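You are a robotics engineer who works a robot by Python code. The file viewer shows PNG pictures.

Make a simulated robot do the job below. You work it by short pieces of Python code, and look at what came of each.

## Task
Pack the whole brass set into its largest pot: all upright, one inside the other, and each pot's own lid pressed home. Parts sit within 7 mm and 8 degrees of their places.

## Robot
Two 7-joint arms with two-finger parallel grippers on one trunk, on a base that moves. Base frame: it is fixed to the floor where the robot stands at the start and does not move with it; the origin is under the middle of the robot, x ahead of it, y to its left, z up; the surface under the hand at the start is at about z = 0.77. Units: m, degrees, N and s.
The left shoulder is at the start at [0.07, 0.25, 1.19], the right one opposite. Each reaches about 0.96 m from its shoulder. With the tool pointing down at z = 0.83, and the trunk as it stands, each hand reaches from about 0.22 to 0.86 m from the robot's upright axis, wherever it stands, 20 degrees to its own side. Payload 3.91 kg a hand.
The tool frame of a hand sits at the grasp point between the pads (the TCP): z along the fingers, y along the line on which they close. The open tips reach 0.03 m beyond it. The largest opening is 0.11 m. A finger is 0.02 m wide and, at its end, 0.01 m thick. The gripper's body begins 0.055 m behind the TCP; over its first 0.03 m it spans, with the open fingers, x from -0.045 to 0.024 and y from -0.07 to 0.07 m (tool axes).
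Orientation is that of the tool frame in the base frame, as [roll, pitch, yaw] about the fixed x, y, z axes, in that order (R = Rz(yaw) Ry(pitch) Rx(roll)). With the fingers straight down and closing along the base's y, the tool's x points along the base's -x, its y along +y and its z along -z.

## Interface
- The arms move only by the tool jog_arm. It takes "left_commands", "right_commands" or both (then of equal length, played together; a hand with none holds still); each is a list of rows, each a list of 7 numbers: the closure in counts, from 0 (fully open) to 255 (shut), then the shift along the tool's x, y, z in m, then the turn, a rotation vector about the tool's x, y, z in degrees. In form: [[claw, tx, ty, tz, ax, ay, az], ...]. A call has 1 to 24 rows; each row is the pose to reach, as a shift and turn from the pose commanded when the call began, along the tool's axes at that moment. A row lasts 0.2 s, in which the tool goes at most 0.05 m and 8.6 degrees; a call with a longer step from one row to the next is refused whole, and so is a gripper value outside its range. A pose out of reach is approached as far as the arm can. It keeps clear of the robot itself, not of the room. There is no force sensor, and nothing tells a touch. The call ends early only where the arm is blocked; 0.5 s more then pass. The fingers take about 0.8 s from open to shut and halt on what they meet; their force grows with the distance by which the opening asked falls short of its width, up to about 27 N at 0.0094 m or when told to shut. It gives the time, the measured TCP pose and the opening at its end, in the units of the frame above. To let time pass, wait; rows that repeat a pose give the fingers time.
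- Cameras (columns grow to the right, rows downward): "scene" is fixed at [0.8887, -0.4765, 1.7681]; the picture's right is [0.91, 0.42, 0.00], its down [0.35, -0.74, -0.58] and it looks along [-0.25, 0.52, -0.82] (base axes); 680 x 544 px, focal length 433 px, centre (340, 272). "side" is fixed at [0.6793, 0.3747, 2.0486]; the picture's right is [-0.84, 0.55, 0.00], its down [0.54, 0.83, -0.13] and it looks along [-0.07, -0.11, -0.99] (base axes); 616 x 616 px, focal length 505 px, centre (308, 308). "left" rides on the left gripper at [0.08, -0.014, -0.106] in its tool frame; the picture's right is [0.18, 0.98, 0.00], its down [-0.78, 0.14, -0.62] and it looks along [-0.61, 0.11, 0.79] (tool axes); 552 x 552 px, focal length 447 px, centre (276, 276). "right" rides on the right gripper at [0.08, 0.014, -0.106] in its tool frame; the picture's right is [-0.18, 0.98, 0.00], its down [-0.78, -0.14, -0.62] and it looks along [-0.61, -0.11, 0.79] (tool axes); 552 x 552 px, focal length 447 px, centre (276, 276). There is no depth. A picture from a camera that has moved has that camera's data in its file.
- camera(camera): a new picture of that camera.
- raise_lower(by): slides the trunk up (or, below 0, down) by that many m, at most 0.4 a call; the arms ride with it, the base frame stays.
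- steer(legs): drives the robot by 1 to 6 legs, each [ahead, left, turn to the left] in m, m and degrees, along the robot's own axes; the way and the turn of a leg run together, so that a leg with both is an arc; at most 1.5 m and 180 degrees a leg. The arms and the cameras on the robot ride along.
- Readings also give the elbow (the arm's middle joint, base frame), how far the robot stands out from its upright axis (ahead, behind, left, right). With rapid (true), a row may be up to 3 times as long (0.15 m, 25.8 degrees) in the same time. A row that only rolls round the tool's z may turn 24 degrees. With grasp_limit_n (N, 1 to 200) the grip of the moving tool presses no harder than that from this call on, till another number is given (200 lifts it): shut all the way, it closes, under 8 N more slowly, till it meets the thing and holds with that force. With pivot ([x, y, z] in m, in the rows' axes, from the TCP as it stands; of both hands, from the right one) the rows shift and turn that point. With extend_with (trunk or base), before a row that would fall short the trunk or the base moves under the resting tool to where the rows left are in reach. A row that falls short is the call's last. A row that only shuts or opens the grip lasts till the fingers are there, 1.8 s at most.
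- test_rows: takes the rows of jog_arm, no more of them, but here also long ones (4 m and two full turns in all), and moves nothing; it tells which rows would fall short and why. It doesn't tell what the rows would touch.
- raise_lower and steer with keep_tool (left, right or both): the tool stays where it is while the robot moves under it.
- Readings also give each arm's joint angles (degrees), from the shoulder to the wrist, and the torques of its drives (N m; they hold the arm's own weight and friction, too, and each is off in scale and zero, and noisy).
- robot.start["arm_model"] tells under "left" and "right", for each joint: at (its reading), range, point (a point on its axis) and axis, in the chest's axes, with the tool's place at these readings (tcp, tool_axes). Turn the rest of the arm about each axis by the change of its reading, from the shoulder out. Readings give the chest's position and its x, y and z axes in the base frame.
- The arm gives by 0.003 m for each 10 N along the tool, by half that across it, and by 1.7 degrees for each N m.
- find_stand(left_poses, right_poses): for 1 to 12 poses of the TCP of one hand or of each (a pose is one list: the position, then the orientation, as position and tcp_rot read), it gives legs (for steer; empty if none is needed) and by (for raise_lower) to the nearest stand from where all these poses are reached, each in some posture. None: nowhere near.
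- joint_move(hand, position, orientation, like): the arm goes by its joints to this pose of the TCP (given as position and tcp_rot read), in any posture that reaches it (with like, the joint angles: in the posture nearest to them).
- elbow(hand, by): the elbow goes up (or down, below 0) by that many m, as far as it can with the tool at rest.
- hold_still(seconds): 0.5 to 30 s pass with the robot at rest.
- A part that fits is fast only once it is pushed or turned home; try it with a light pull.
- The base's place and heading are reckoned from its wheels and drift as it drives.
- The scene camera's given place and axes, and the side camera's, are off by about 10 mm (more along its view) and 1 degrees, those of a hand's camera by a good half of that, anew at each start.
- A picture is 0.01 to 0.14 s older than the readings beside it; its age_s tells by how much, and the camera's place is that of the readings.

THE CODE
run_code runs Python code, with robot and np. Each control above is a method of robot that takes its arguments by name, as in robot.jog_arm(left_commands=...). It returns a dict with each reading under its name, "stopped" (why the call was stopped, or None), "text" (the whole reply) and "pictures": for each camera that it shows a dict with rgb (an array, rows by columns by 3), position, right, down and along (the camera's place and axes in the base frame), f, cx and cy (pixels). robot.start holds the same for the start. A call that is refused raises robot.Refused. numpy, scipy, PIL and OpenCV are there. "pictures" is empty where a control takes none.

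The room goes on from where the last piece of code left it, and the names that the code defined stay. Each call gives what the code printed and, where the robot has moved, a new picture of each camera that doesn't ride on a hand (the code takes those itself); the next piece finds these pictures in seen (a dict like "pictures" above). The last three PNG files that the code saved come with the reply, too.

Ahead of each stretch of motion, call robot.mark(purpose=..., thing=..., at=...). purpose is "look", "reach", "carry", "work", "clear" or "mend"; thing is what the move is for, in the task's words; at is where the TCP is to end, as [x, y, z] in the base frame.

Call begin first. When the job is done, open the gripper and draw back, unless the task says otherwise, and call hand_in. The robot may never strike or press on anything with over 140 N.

Request:
begin()

```text
The code runs in /workdir/runs/start0.
t: 0.0
left_position: [0.4129, 0.3715, 1.1065]
left_tcp_rot: [-180.0, -0.1, -180.0]
left_width: 0.1099
left_joint angles: [60.9, 72.1, -36.8, 127.9, 98.9, -115.1, 53.8]
left_joint torques: [12.47, 6.89, 6.97, 0.28, 0.19, 0.0, -0.07]
left_elbow: [0.1952, 0.6261, 1.1393]
right_position: [0.5772, -0.0154, 1.0884]
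right_tcp_rot: [-179.9, -0.2, -180.0]
right_width: 0.1101
right_joint angles: [84.9, 16.9, -69.8, 92.5, -94.5, 108.7, -106.0]
right_joint torques: [22.91, 0.8, 11.62, -1.85, 0.09, 0.29, 0.0]
right_elbow: [0.4563, -0.3493, 1.1603]
trunk travel left (down, up): [-0.625, 0.315]
robot x, y, heading: [-0.0001, 0.0018, 0.1]
stands out: [0.626, 0.29, 0.711, 0.423]
chest position: [0.0037, 0.0016, 1.189]
chest axes: [[1.0, 0.0, -0.0036], [0.0, 1.0, -0.0014], [0.0036, 0.0014, 1.0]]
at 0 s; pictures: scene, side
```

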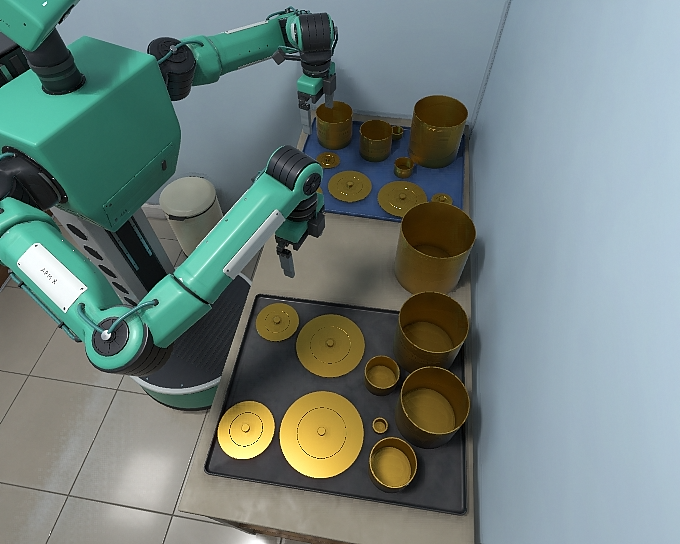

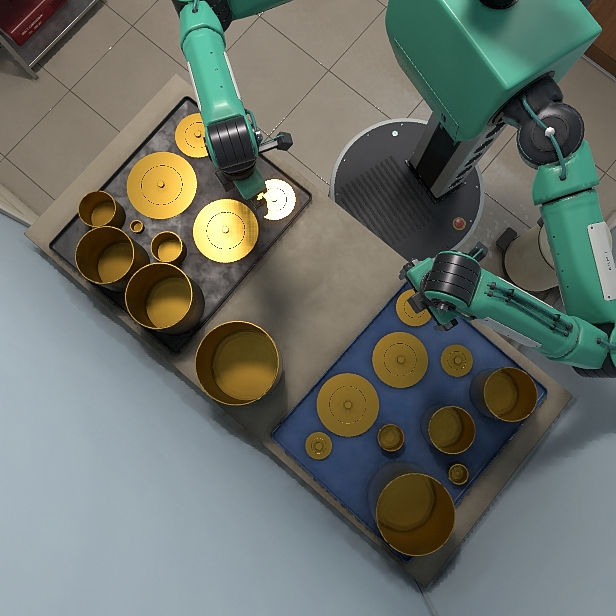

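```python
from PIL import Image
import cv2, json
print(robot.start.keys())
print(json.dumps(robot.start['arm_model'])[:3000])
P0 = {}
for c in ['scene','side','left','right']:
    r = robot.camera(camera=c)
    P0[c] = r['pictures'][c]
    print(c, {k:v for k,v in P0[c].items() if k!='rgb'})
def save(name, rgb, box=None, s=1):
    im = Image.fromarray(np.asarray(rgb).astype(np.uint8))
    if box is not None: im = im.crop(box)
    if s!=1: im = im.resize((int(im.width*s), int(im.height*s)), Image.BICUBIC)
    im.save(name)
save('side2.png', P0['side']['rgb'], (20,60,590,600), 2.5)
save('l.png', P0['left']['rgb'], None, 2)
save('r.png', P0['right']['rgb'], None, 2)
```

```text
dict_keys(['stopped', 'text', 't', 'left_position', 'left_tcp_rot', 'left_width', 'left_joint angles', 'left_joint torques', 'left_elbow', 'right_position', 'right_tcp_rot', 'right_width', 'right_joint angles', 'right_joint torques', 'right_elbow', 'trunk travel left (down, up)', 'robot x, y, heading', 'stands out', 'chest position', 'chest axes', 'pictures', 'arm_model'])
{"left": {"at": [60.91, 72.09, -36.83, 127.94, 98.86, -115.09, 53.75], "range": [[-66.0, 170.0], [-23.0, 147.0], [-147.0, 147.0], [2.0, 144.0], [-164.0, 164.0], [-115.0, 115.0], [-172.0, 172.0]], "point": [[0.0657, 0.1727, 0.0008], [0.0657, 0.2483, 0.0009], [0.098, 0.3626, -0.0167], [0.1911, 0.6253, -0.0495], [0.2694, 0.5515, 0.0038], [0.4035, 0.3676, 0.1109], [0.4039, 0.3677, 0.0559]], "axis": [[0.0, -1.0, -0.0014], [0.483, -0.0012, 0.8756], [-0.2693, -0.9517, 0.1472], [0.3773, -0.2449, -0.8931], [-0.5332, 0.7311, -0.4257], [-0.8063, -0.5915, -0.0059], [-0.0059, -0.002, 1.0]], "slides": [false, false, false, false, false, false, false], "tcp": [0.4047, 0.368, -0.0791], "tool_axes": [[-1.0, -0.0003, -0.0059], [-0.0003, 1.0, 0.002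], [0.0059, 0.002, -1.0]]}, "right": {"at": [84.89, 16.86, -69.84, 92.45, -94.47, 108.75, -106.03], "range": [[-66.0, 170.0], [-23.0, 147.0], [-147.0, 147.0], [2.0, 144.0], [-164.0, 164.0], [-115.0, 115.0], [-172.0, 172.0]], "point": [[0.0657, -0.1761, 0.0003], [0.0657, -0.2517, 0.0002], [0.1801, -0.2865, -0.0096], [0.4531, -0.3497, -0.0262], [0.5032, -0.247, 0.0109], [0.5685, -0.0182, 0.0925], [0.5688, -0.0181, 0.0375]], "axis": [[0.0, -1.0, -0.0014], [-0.0854, 0.0014, -0.9963], [0.9535, -0.29, -0.0821], [-0.0195, -0.3311, 0.9434], [0.2597, 0.9095, 0.3245], [-0.961, 0.2764, -0.0054], [0.0061, 0.0017, -1.0]], "slides": [false, false, false, false, false, false, false], "tcp": [0.5697, -0.0179, -0.0975], "tool_axes": [[-1.0, 0.0001, -0.0061], [0.0001, 1.0, 0.0017], [0.0061, 0.0017, -1.0]]}}
scene {'position': array([ 0.8887, -0.4765,  1.7681]), 'right': array([0.9052, 0.425 , 0.    ]), 'down': array([ 0.3469, -0.7388, -0.5779]), 'along': array([-0.2456,  0.5231, -0.8161]), 'f': 433.2, 'cx': 340.0, 'cy': 272.0, 'age_s': 0.023}
side {'position': array([0.6793, 0.3747, 2.0486]), 'right': array([-0.8384,  0.545 ,  0.    ]), 'down': array([ 0.5404,  0.8315, -0.1287]), 'along': array([-0.0702, -0.1079, -0.9917]), 'f': 504.7, 'cx': 308.0, 'cy': 308.0, 'age_s': 0.05}
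left {'position': array([0.3341, 0.3565, 1.2122]), 'right': array([-1.787e-01,  9.839e-01,  3.000e-04]), 'down': array([0.7761, 0.1408, 0.6146]), 'along': array([ 0.6048,  0.11  , -0.7888]), 'f': 447.0, 'cx': 276.0, 'cy': 276.0, 'age_s': 0.029}
right {'position': array([4.9900e-01, 6.0000e-04, 1.1946e+00]), 'right': array([ 1.776e-01,  9.841e-01, -5.000e-04]), 'down': array([ 0.7762, -0.1398,  0.6149]), 'along': array([ 0.6051, -0.1096, -0.7887]), 'f': 447.0, 'cx': 276.0, 'cy': 276.0, 'age_s': 0.048}
at 0 s; pictures: side2.png, l.png, r.png
```

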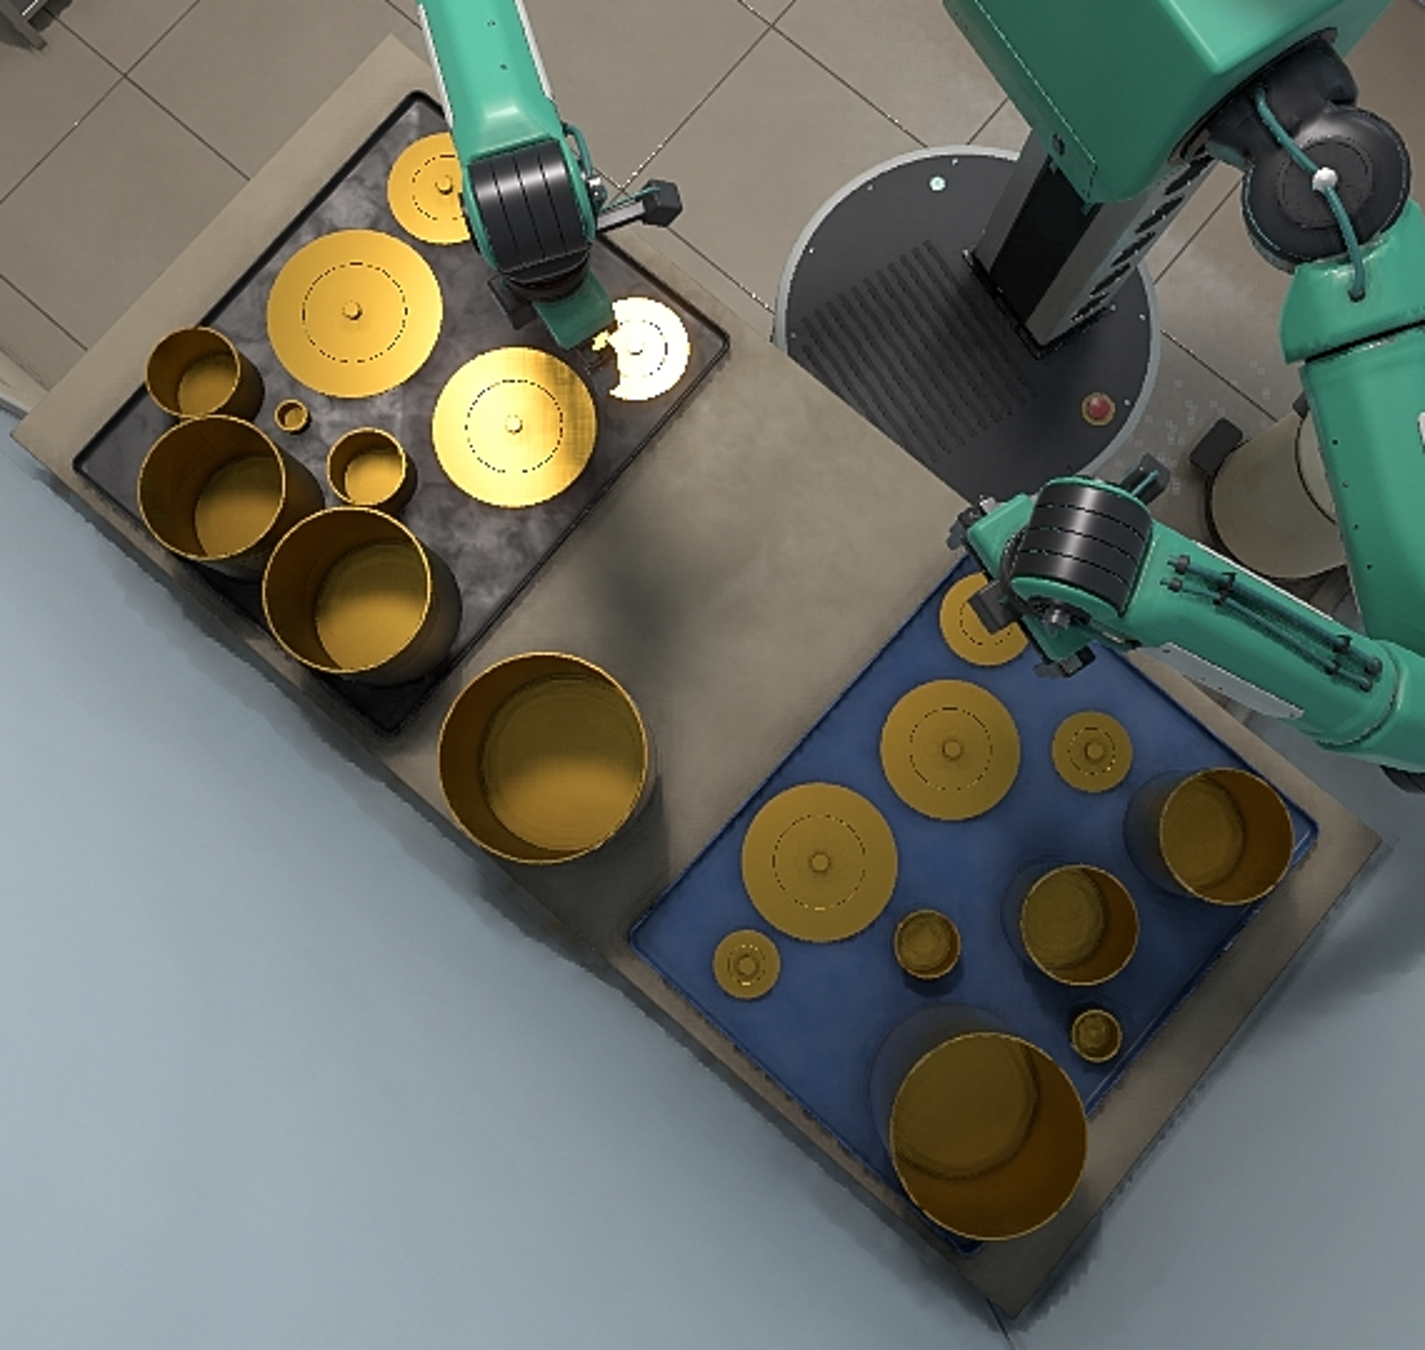

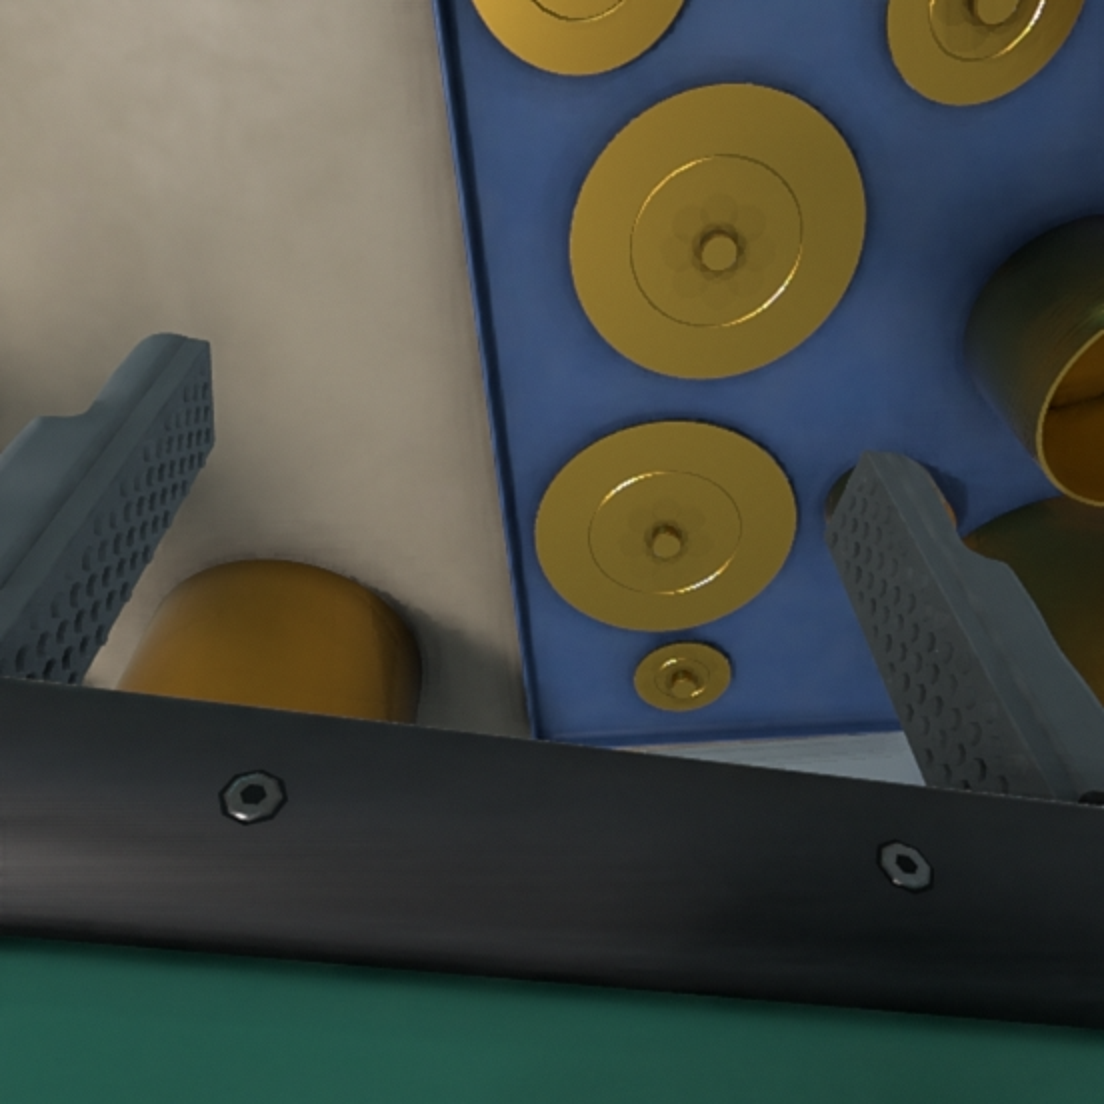

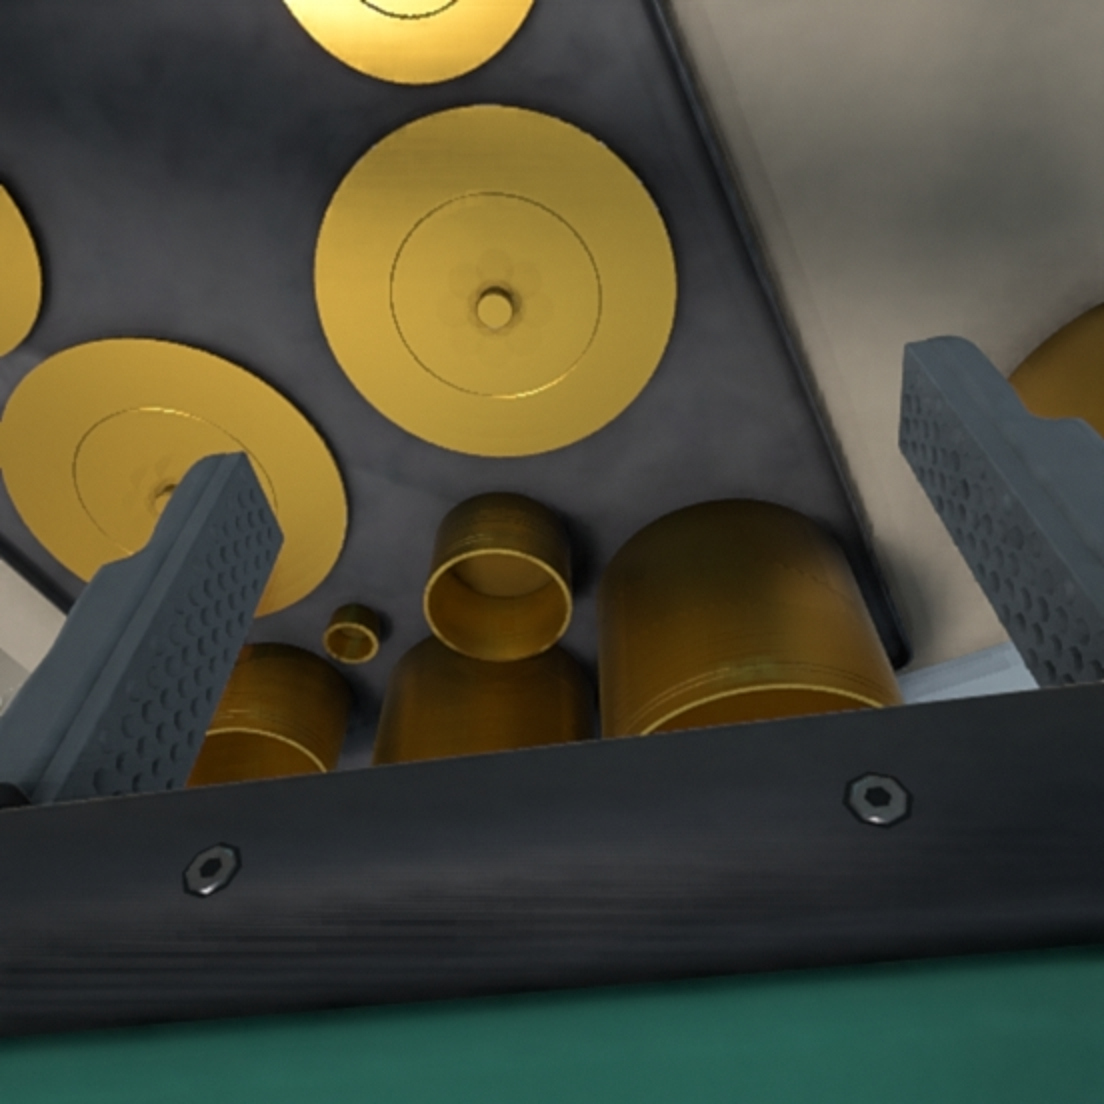

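```python
save('a.png', P0['scene']['rgb'], (290,80,490,300), 6)
save('b.png', P0['scene']['rgb'], (190,270,490,530), 5)
```

```text
at 0 s; pictures: a.png, b.png
```

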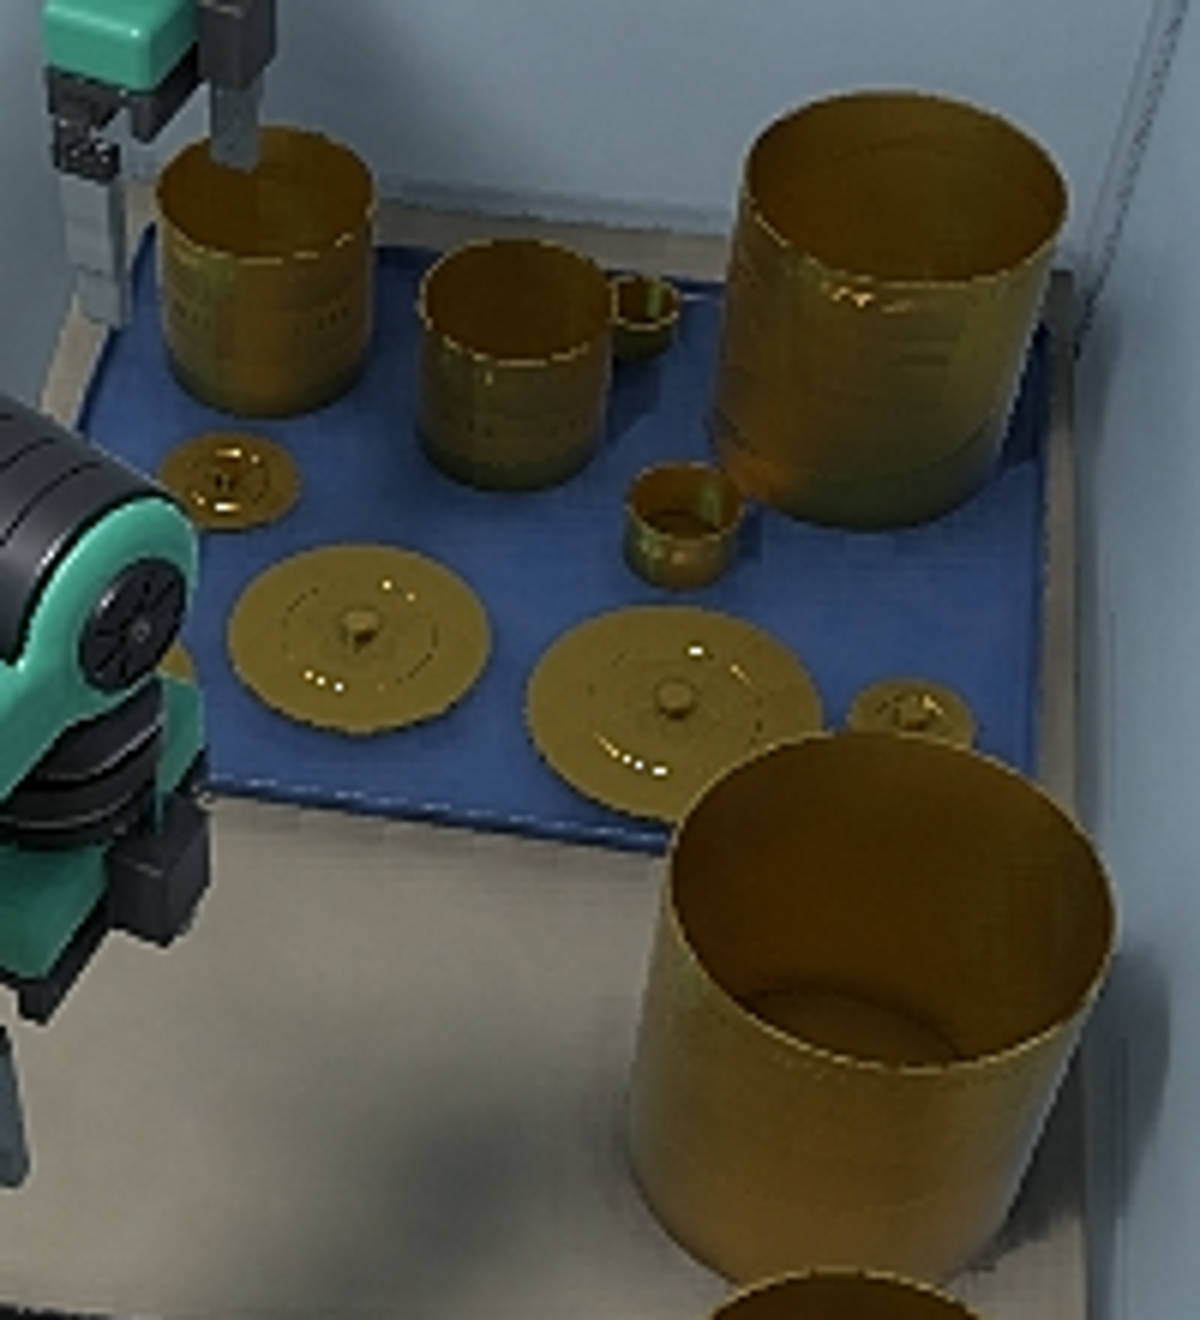

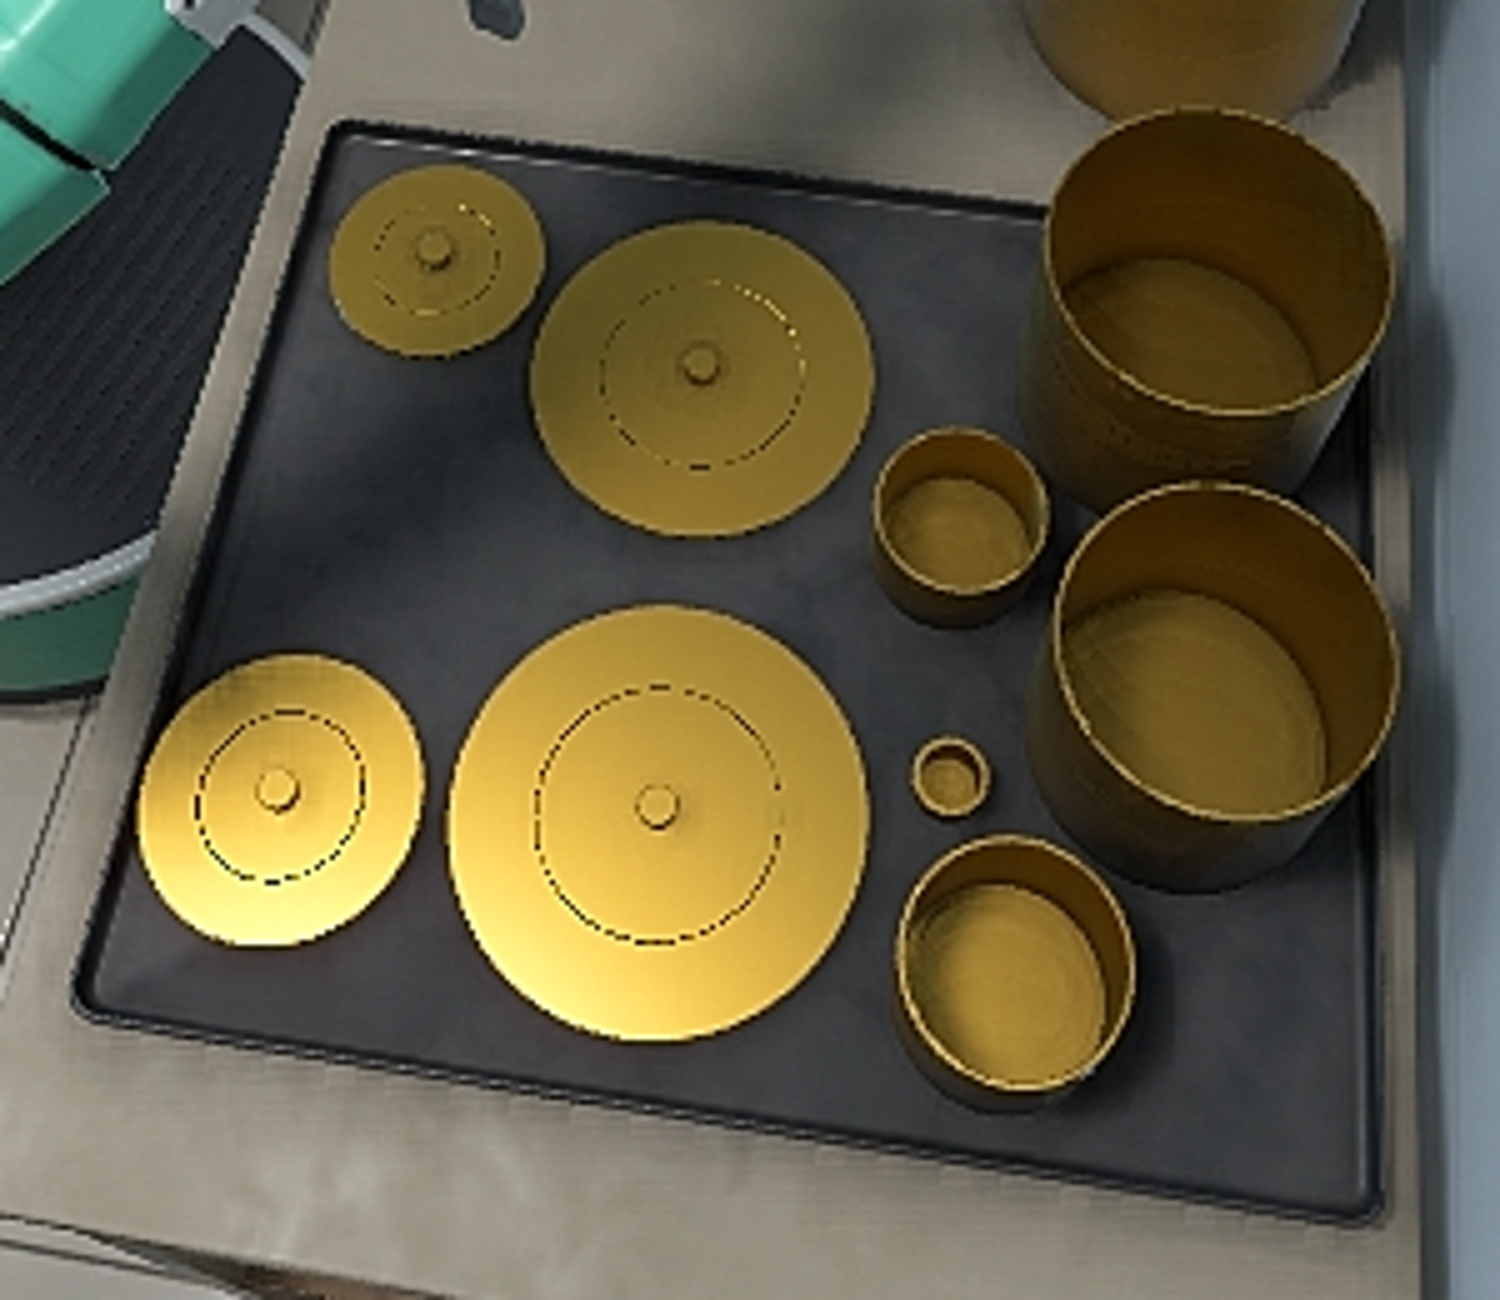

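```python
from scipy.spatial.transform import Rotation as Rot
from scipy.optimize import least_squares
from scipy import ndimage as ndi
def camR(c): 
    R=np.array([c['right'],c['down'],c['along']],float)
    u,s,vt=np.linalg.svd(R); return u@vt
def ray(c,u,v):
    d=camR(c).T@np.array([(u-c['cx'])/c['f'],(v-c['cy'])/c['f'],1.]); return d/np.linalg.norm(d)
def proj(c,X):
    Y=(np.atleast_2d(X)-c['position'])@camR(c).T
    return np.stack([c['cx']+c['f']*Y[:,0]/Y[:,2], c['cy']+c['f']*Y[:,1]/Y[:,2]],1)
def tri(obs):
    A=np.zeros((3,3));b=np.zeros(3)
    for c,u,v in obs:
        d=ray(c,u,v);M=np.eye(3)-np.outer(d,d);A+=M;b+=M@c['position']
    X=np.linalg.solve(A,b)
    return X,[np.round(proj(c,X)[0]-[u,v],1) for c,u,v in obs]
def onz(c,u,v,z):
    d=ray(c,u,v);return c['position']+d*(z-c['position'][2])/d[2]
side={'A':(544,757,105),'B':(989,1136,100),'C':(347,590,84),'D':(212,488,73),'E':(1227,836,67),'F':(1079,925,59),'G':(194,373,47),'H':(367,467,40),'I':(927,944,33),'J':(1096,1036,25),'K':(291,416,16),
'L1':(355,313,87),'L2':(514,427,81),'L3':(820,862,79),'L4':(950,750,70),'L5':(443,188,56),'L6':(637,348,52),'L7':(985,619,46),'L8':(1092,752,41),'L9':(746,964,34)}
sa={'A':(892,902),'B':(905,186),'E':(266,193),'F':(518,301),'J':(640,300),'I':(685,500),'L8':(228,482),'L4':(360,638),'L3':(674,714),'L9':(911,722)}
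sb={'L6':(437,261),'L2':(703,378),'L5':(281,800),'L1':(659,823),'C':(1220,260),'D':(1228,650),'H':(962,510),'K':(951,776),'G':(1017,963)}
sc={k:(290+u/6,80+v/6) for k,(u,v) in sa.items()}; sc.update({k:(190+u/5,270+v/5) for k,(u,v) in sb.items()})
init={}
for k,(u,v,r) in side.items():
    u=20+u/2.5;v=60+v/2.5;r/=2.5
    if k in sc: X,e=tri([(P0['side'],u,v),(P0['scene'],*sc[k])])
    else: X=onz(P0['side'],u,v,0.78);e=None
    dep=(X-P0['side']['position'])@camR(P0['side'])[2]
    init[k]=np.r_[X,r*dep/P0['side']['f']]
    print(k,X.round(4),'dia',round(2*init[k][3],4),e)
```

```text
A [0.8026 0.2729 0.941 ] dia 0.1832 [array([-2.4,  2.3]), array([-2.9, -0.4])]
B [0.6577 0.7434 0.9484] dia 0.1669 [array([-2.6,  2.9]), array([-2.6, -0.3])]
C [0.875  0.0411 0.9039] dia 0.1541 [array([-1.6,  1.4]), array([-2.2, -0.3])]
D [ 0.9353 -0.1192  0.881 ] dia 0.1381 [array([-1.5,  1.2]), array([-2.1, -0.4])]
E [0.3273 0.6635 0.8982] dia 0.1205 [array([-1.5,  1.7]), array([-1.4, -0.4])]
F [0.4808 0.6601 0.8775] dia 0.107 [array([-1.6,  1.8]), array([-1.6, -0.3])]
G [ 0.9023 -0.2561  0.8231] dia 0.0944 [array([-0.9,  0.8]), array([-1.4, -0.3])]
H [ 0.8079 -0.0813  0.8141] dia 0.0802 [array([-1.,  1.]), array([-1.5, -0.3])]
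I [0.6028 0.6095 0.822 ] dia 0.0626 [array([-1.8,  1.9]), array([-1.9, -0.3])]
J [0.5168 0.7674 0.8176] dia 0.0471 [array([-1.9,  2.1]), array([-1.8, -0.3])]
K [ 0.8486 -0.1846  0.7776] dia 0.0332 [array([-0.7,  0.6]), array([-1.1, -0.2])]
L1 [ 0.7364 -0.2539  0.7569] dia 0.1854 [array([-0.5,  0.6]), array([-0.9, -0.2])]
L2 [ 0.6605 -0.0518  0.7671] dia 0.1692 [array([-0.6,  0.7]), array([-0.9, -0.2])]
L3 [0.6443 0.4942 0.7823] dia 0.1559 [array([-1.7,  1.8]), array([-1.9, -0.3])]
L4 [0.4737 0.4728 0.7862] dia 0.1393 [array([-1.2,  1.4]), array([-1.4, -0.3])]
L5 [ 0.5823 -0.3186  0.7666] dia 0.1201 [array([ 0.2, -0.3]), array([0.4, 0.1])]
L6 [ 0.5071 -0.0525  0.7714] dia 0.1092 [array([-0.5,  0.7]), array([-0.8, -0.2])]
L7 [0.3637 0.3822 0.78  ] dia 0.0933 None
L8 [0.3572 0.5506 0.7913] dia 0.0813 [array([-1.1,  1.3]), array([-1.2, -0.3])]
L9 [0.7595 0.5358 0.7875] dia 0.0662 [array([-2.,  2.]), array([-2.2, -0.2])]
at 0 s; pictures: none, as the robot has not moved
```

```python
def avgcam(c,n=6):
    ims=[robot.camera(camera=c)['pictures'][c] for i in range(n)]
    p=dict(ims[-1]); p['rgb']=np.mean([np.asarray(i['rgb'],float) for i in ims],0)
    p['sd']=np.std([np.asarray(i['rgb'],float) for i in ims],0).mean()
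    return p
PA={c:avgcam(c) for c in ['scene','side','left','right']}
print({c:PA[c]['sd'] for c in PA})
save('a.png', PA['left']['rgb'], (255,200,415,370), 7)
save('b.png', PA['right']['rgb'], (140,230,310,350), 7)
for nm,(u,v) in {'tbl near-right':(388,37),'tbl far-right':(10,435),'tbl far-left':(1015,1322),'tbl near-left':(1382,840),'blk':(415,92),'blk2':(730,343),'blk3':(74,465),'blk4':(385,735),'blu':(628,938),'blu2':(1320,828),'blu3':(965,1255)}.items():
    print(nm,onz(P0['side'],20+u/2.5,60+v/2.5,0.77).round(3))
print(robot.start['text'])
```

```text
{'scene': np.float64(0.6814439255931489), 'side': np.float64(0.6644277692185431), 'left': np.float64(4.855127935793185), 'right': np.float64(3.2354688406676835)}
tbl near-right [ 0.543 -0.497  0.77 ]
tbl far-right [ 1.103 -0.33   0.77 ]
tbl far-left [0.721 0.954 0.77 ]
tbl near-left [0.155 0.782 0.77 ]
blk [ 0.552 -0.426  0.77 ]
blk2 [ 0.42  -0.005  0.77 ]
blk3 [ 1.063 -0.266  0.77 ]
blk4 [0.936 0.149 0.77 ]
blu [0.838 0.452 0.77 ]
blu2 [0.2   0.739 0.77 ]
blu3 [0.727 0.879 0.77 ]
t: 0.0
left_position: [0.4129, 0.3715, 1.1065]
left_tcp_rot: [-180.0, -0.1, -180.0]
left_width: 0.1099
left_joint angles: [60.9, 72.1, -36.8, 127.9, 98.9, -115.1, 53.8]
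left_joint torques: [12.47, 6.89, 6.97, 0.28, 0.19, 0.0, -0.07]
left_elbow: [0.1952, 0.6261, 1.1393]
right_position: [0.5772, -0.0154, 1.0884]
right_tcp_rot: [-179.9, -0.2, -180.0]
right_width: 0.1101
right_joint angles: [84.9, 16.9, -69.8, 92.5, -94.5, 108.7, -106.0]
right_joint torques: [22.91, 0.8, 11.62, -1.85, 0.09, 0.29, 0.0]
right_elbow: [0.4563, -0.3493, 1.1603]
trunk travel left (down, up): [-0.625, 0.315]
robot x, y, heading: [-0.0001, 0.0018, 0.1]
stands out: [0.626, 0.29, 0.711, 0.423]
chest position: [0.0037, 0.0016, 1.189]
chest axes: [[1.0, 0.0, -0.0036], [0.0, 1.0, -0.0014], [0.0036, 0.0014, 1.0]]
at 0 s; pictures: a.png, b.png
```

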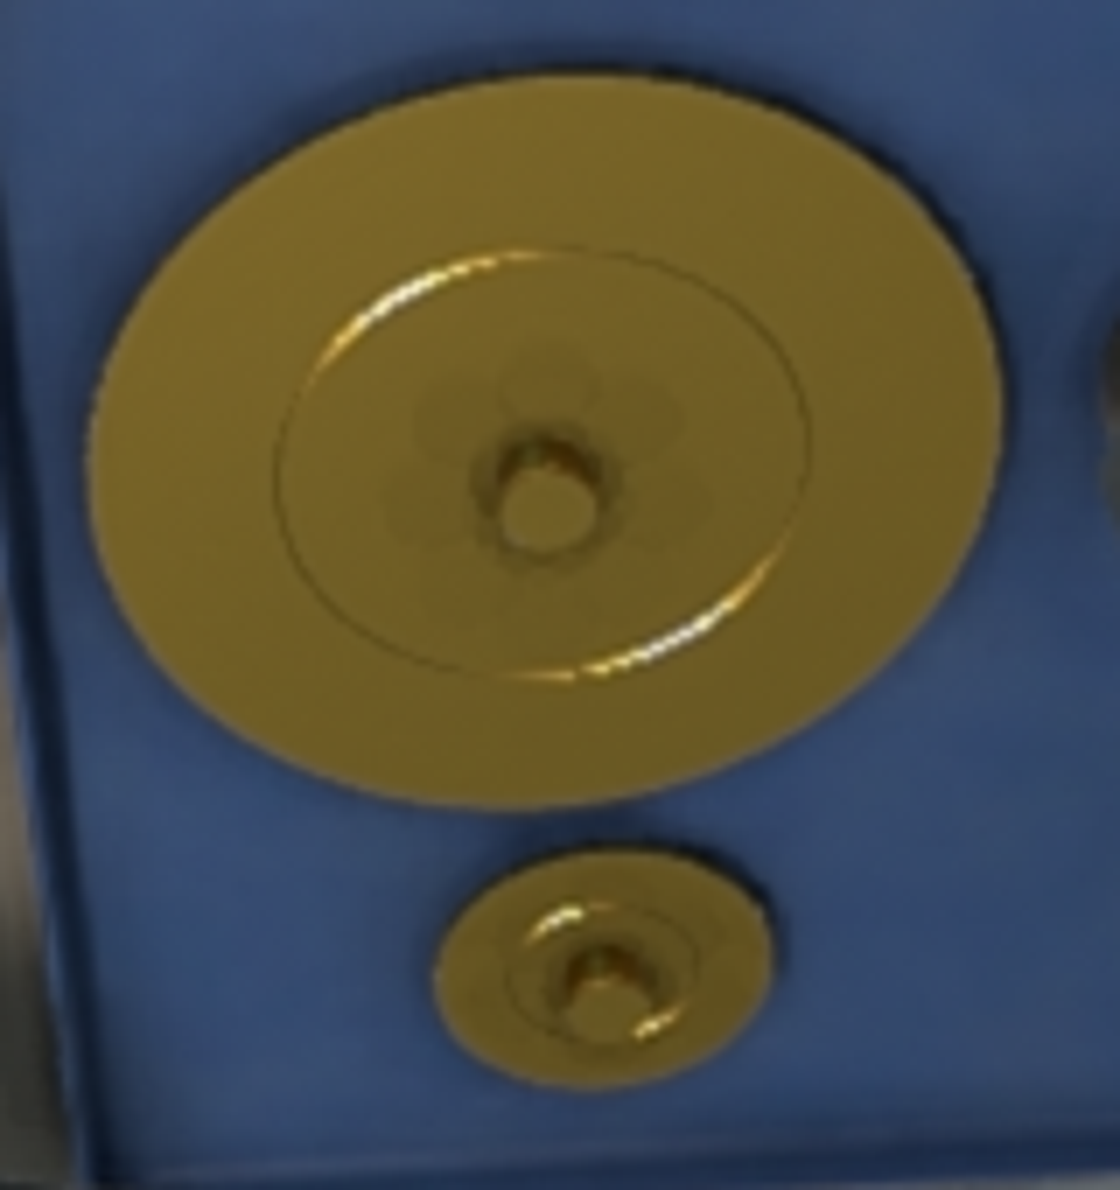

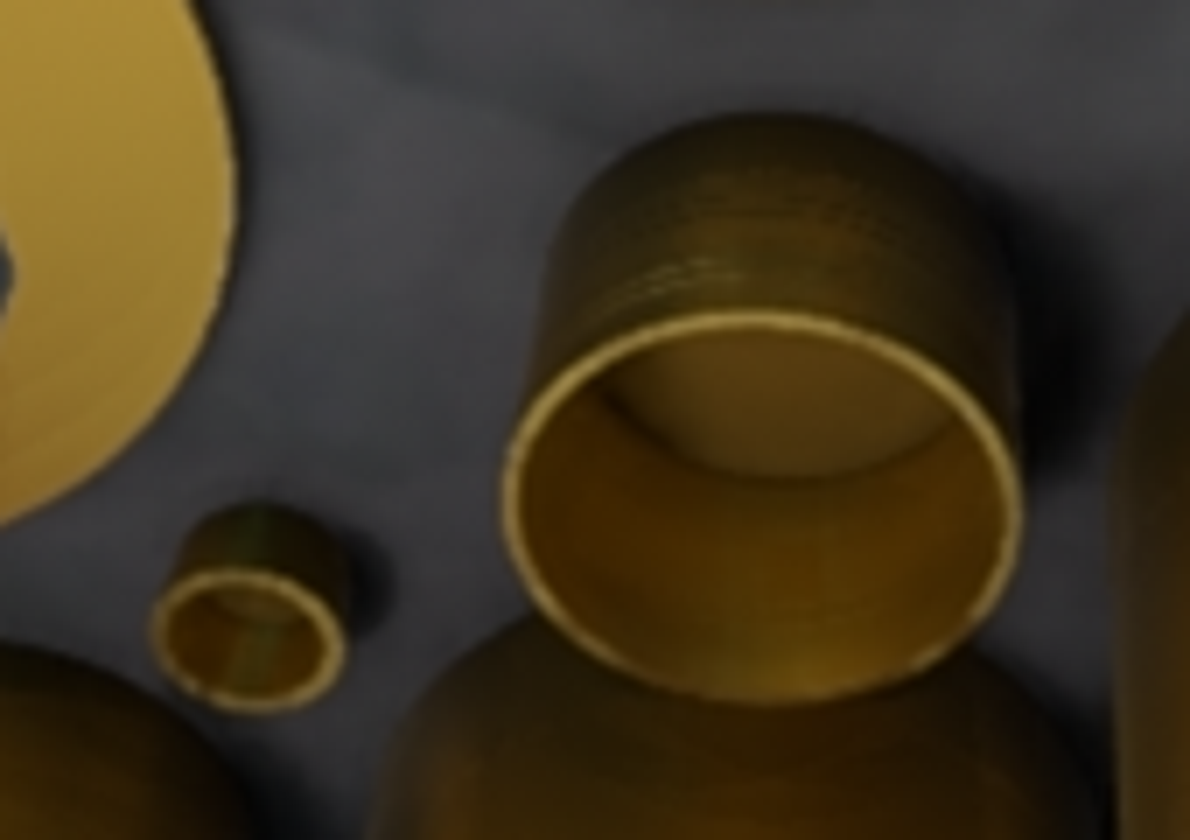

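```python
lib = r'''
import numpy as np, cv2
from PIL import Image, ImageDraw
from scipy.spatial.transform import Rotation as Rot
from scipy.optimize import least_squares
from scipy import ndimage as ndi
def camR(c): 
    R=np.array([c['right'],c['down'],c['along']],float)
    u,s,vt=np.linalg.svd(R); return u@vt
def corrected(c,k):
    R=camR(c); d=dict(c)
    d['position']=np.array(c['position'])+R.T@k[:3]
    R2=Rot.from_rotvec(k[3:6]).as_matrix().T@R
    d['right'],d['down'],d['along']=R2
    return d
def ray(c,u,v):
    d=camR(c).T@np.array([(u-c['cx'])/c['f'],(v-c['cy'])/c['f'],1.]); return d/np.linalg.norm(d)
def proj(c,X):
    R=np.array([c['right'],c['down'],c['along']])
    Y=(np.atleast_2d(X)-c['position'])@R.T
    return np.stack([c['cx']+c['f']*Y[:,0]/Y[:,2], c['cy']+c['f']*Y[:,1]/Y[:,2]],1)
def onz(c,u,v,z):
    d=ray(c,u,v);return c['position']+d*(z-c['position'][2])/d[2]
def circ(o,th):
    return np.stack([o[0]+o[3]*np.cos(th),o[1]+o[3]*np.sin(th),o[2]+0*th],1)
def samp(img,P):
    # P in picture coordinates where the centre of pixel (0,0) is (0.5,0.5)
    return ndi.map_coordinates(img,[P[...,1]-0.5,P[...,0]-0.5],order=3,mode='nearest',prefilter=False)
def feats(c):
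    if '_f' not in c:
        rgb=np.asarray(c['rgb'],float)
        lum=rgb[...,0]*0.35+rgb[...,1]*0.5+rgb[...,2]*0.15
        yel=(rgb[...,0]+rgb[...,1])/2-rgb[...,2]
        c['_f']={'lum':ndi.spline_filter(lum),'yel':ndi.spline_filter(yel),'red':ndi.spline_filter(rgb[...,0]),'r':rgb[...,0],'g':rgb[...,1],'b':rgb[...,2]}
    return c['_f']
def extract(c,cc,o,kind,w=3,n=None,sig=None,thr=None):
    F=feats(c); H,W=F['lum'].shape
    dep=(np.array(o[:3])-cc['position'])@np.array(cc['along'])
    if dep<0.03: return np.zeros((0,2))
    rp=o[3]*cc['f']/dep
    if n is None: n=int(np.clip(rp*3,40,200))
    th=np.linspace(0,2*np.pi,n,endpoint=False)
    X=circ(o,th); ok=((X-cc['position'])@np.array(cc['along']))>0.03
    p=proj(cc,X); t=proj(cc,circ(o,th+1e-3))-p; t/=np.linalg.norm(t,axis=1)[:,None]
    nr=np.stack([t[:,1],-t[:,0]],1)
    o2=np.array(o,float).copy(); o2[3]*=1.01
    sg=np.sign(((proj(cc,circ(o2,th))-p)*nr).sum(1)); nr*=sg[:,None]
    ok&=(p[:,0]>3)&(p[:,0]<W-3)&(p[:,1]>3)&(p[:,1]<H-3)
    if ok.sum()==0: return np.zeros((0,2))
    p=p[ok];nr=nr[ok];t=t[ok]
    ds=0.1
    if sig is None: sig=max(0.6,0.0011*cc['f']/dep) if kind=='rim' else 0.7
    m=w+3*sig+1; s=np.arange(-m,m+1e-6,ds)
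    img=F['red']
    prof=np.mean([samp(img,p[:,None]+t[:,None]*a+nr[:,None]*s[None,:,None]) for a in (-0.7,0,0.7)],0)
    if kind=='rim': g=-ndi.gaussian_filter1d(prof,sig/ds,axis=1,order=2,truncate=6)*(sig/ds)**2
    elif kind=='groove': g=ndi.gaussian_filter1d(prof,sig/ds,axis=1,order=2,truncate=6)*(sig/ds)**2
    elif kind=='rise': g=ndi.gaussian_filter1d(prof,sig/ds,axis=1,order=1)*(sig/ds)
    else: g=-ndi.gaussian_filter1d(prof,sig/ds,axis=1,order=1)*(sig/ds)
    g=np.where(np.abs(s)[None]<=w,g,-1e9)
    j=g.argmax(1); v=g[np.arange(len(j)),j]; so=s[j]
    q=p+nr*so[:,None]
    if thr is None: thr=3 if kind=='rim' else (1.5 if kind=='groove' else 5)
    good=(v>thr)&(np.abs(so)<w-0.15)
    qi=q-nr*(2.0 if kind=='lid' else 0)
    ii=np.clip(qi[:,1].astype(int),0,H-1);jj=np.clip(qi[:,0].astype(int),0,W-1)
    r_,g_,b_=F['r'][ii,jj],F['g'][ii,jj],F['b'][ii,jj]
    good&=((r_>b_*1.2)&(r_>=g_*0.95))|(r_>245)
    return q[good]
def resid(cc,o,q):
    # signed distance in px of points q from the projected level circle o
    R=np.array([cc['right'],cc['down'],cc['along']])
    def rho(q):
        d=np.c_[(q[:,0]-cc['cx'])/cc['f'],(q[:,1]-cc['cy'])/cc['f'],np.ones(len(q))]@R
        X=cc['position'][:2]+d[:,:2]*((o[2]-cc['position'][2])/d[:,2])[:,None]
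        return np.hypot(X[:,0]-o[0],X[:,1]-o[1])
    r0=rho(q); g=np.hypot(rho(q+[.01,0])-r0,rho(q+[0,.01])-r0)/.01
    return (r0-o[3])/g
def overlay(name,c,cc,objs,pts=None,box=None,s=2,gain=1.0):
    im=Image.fromarray(np.clip(np.asarray(c['rgb'],float)*gain,0,255).astype(np.uint8))
    if box is None: box=(0,0,im.width,im.height)
    im=im.crop(box); im=im.resize((int(im.width*s),int(im.height*s)),Image.BICUBIC)
    d=ImageDraw.Draw(im); th=np.linspace(0,2*np.pi,120)
    for k,o in objs.items():
        X=circ(o,th); ok=((X-cc['position'])@np.array(cc['along']))>0.02
        p=(proj(cc,X)-box[:2])*s
        for a in p[ok]: d.ellipse([a[0]-.7,a[1]-.7,a[0]+.7,a[1]+.7],fill=(0,255,255))
        if ok.all(): d.text(tuple(p.mean(0)),k,fill=(255,0,255))
    if pts is not None:
        for q in pts:
            for a in (q-box[:2])*s: d.ellipse([a[0]-1,a[1]-1,a[0]+1,a[1]+1],fill=(255,0,0))
    im.save(name)
'''
open('lib.py','w').write(lib); exec(lib)
OBJ={k:v.copy() for k,v in init.items()}
K0={c:np.zeros(6) for c in PA}
overlay('a.png',PA['left'],PA['left'],OBJ); overlay('b.png',PA['right'],PA['right'],OBJ)
```

```text
at 0 s; pictures: a.png, b.png
```

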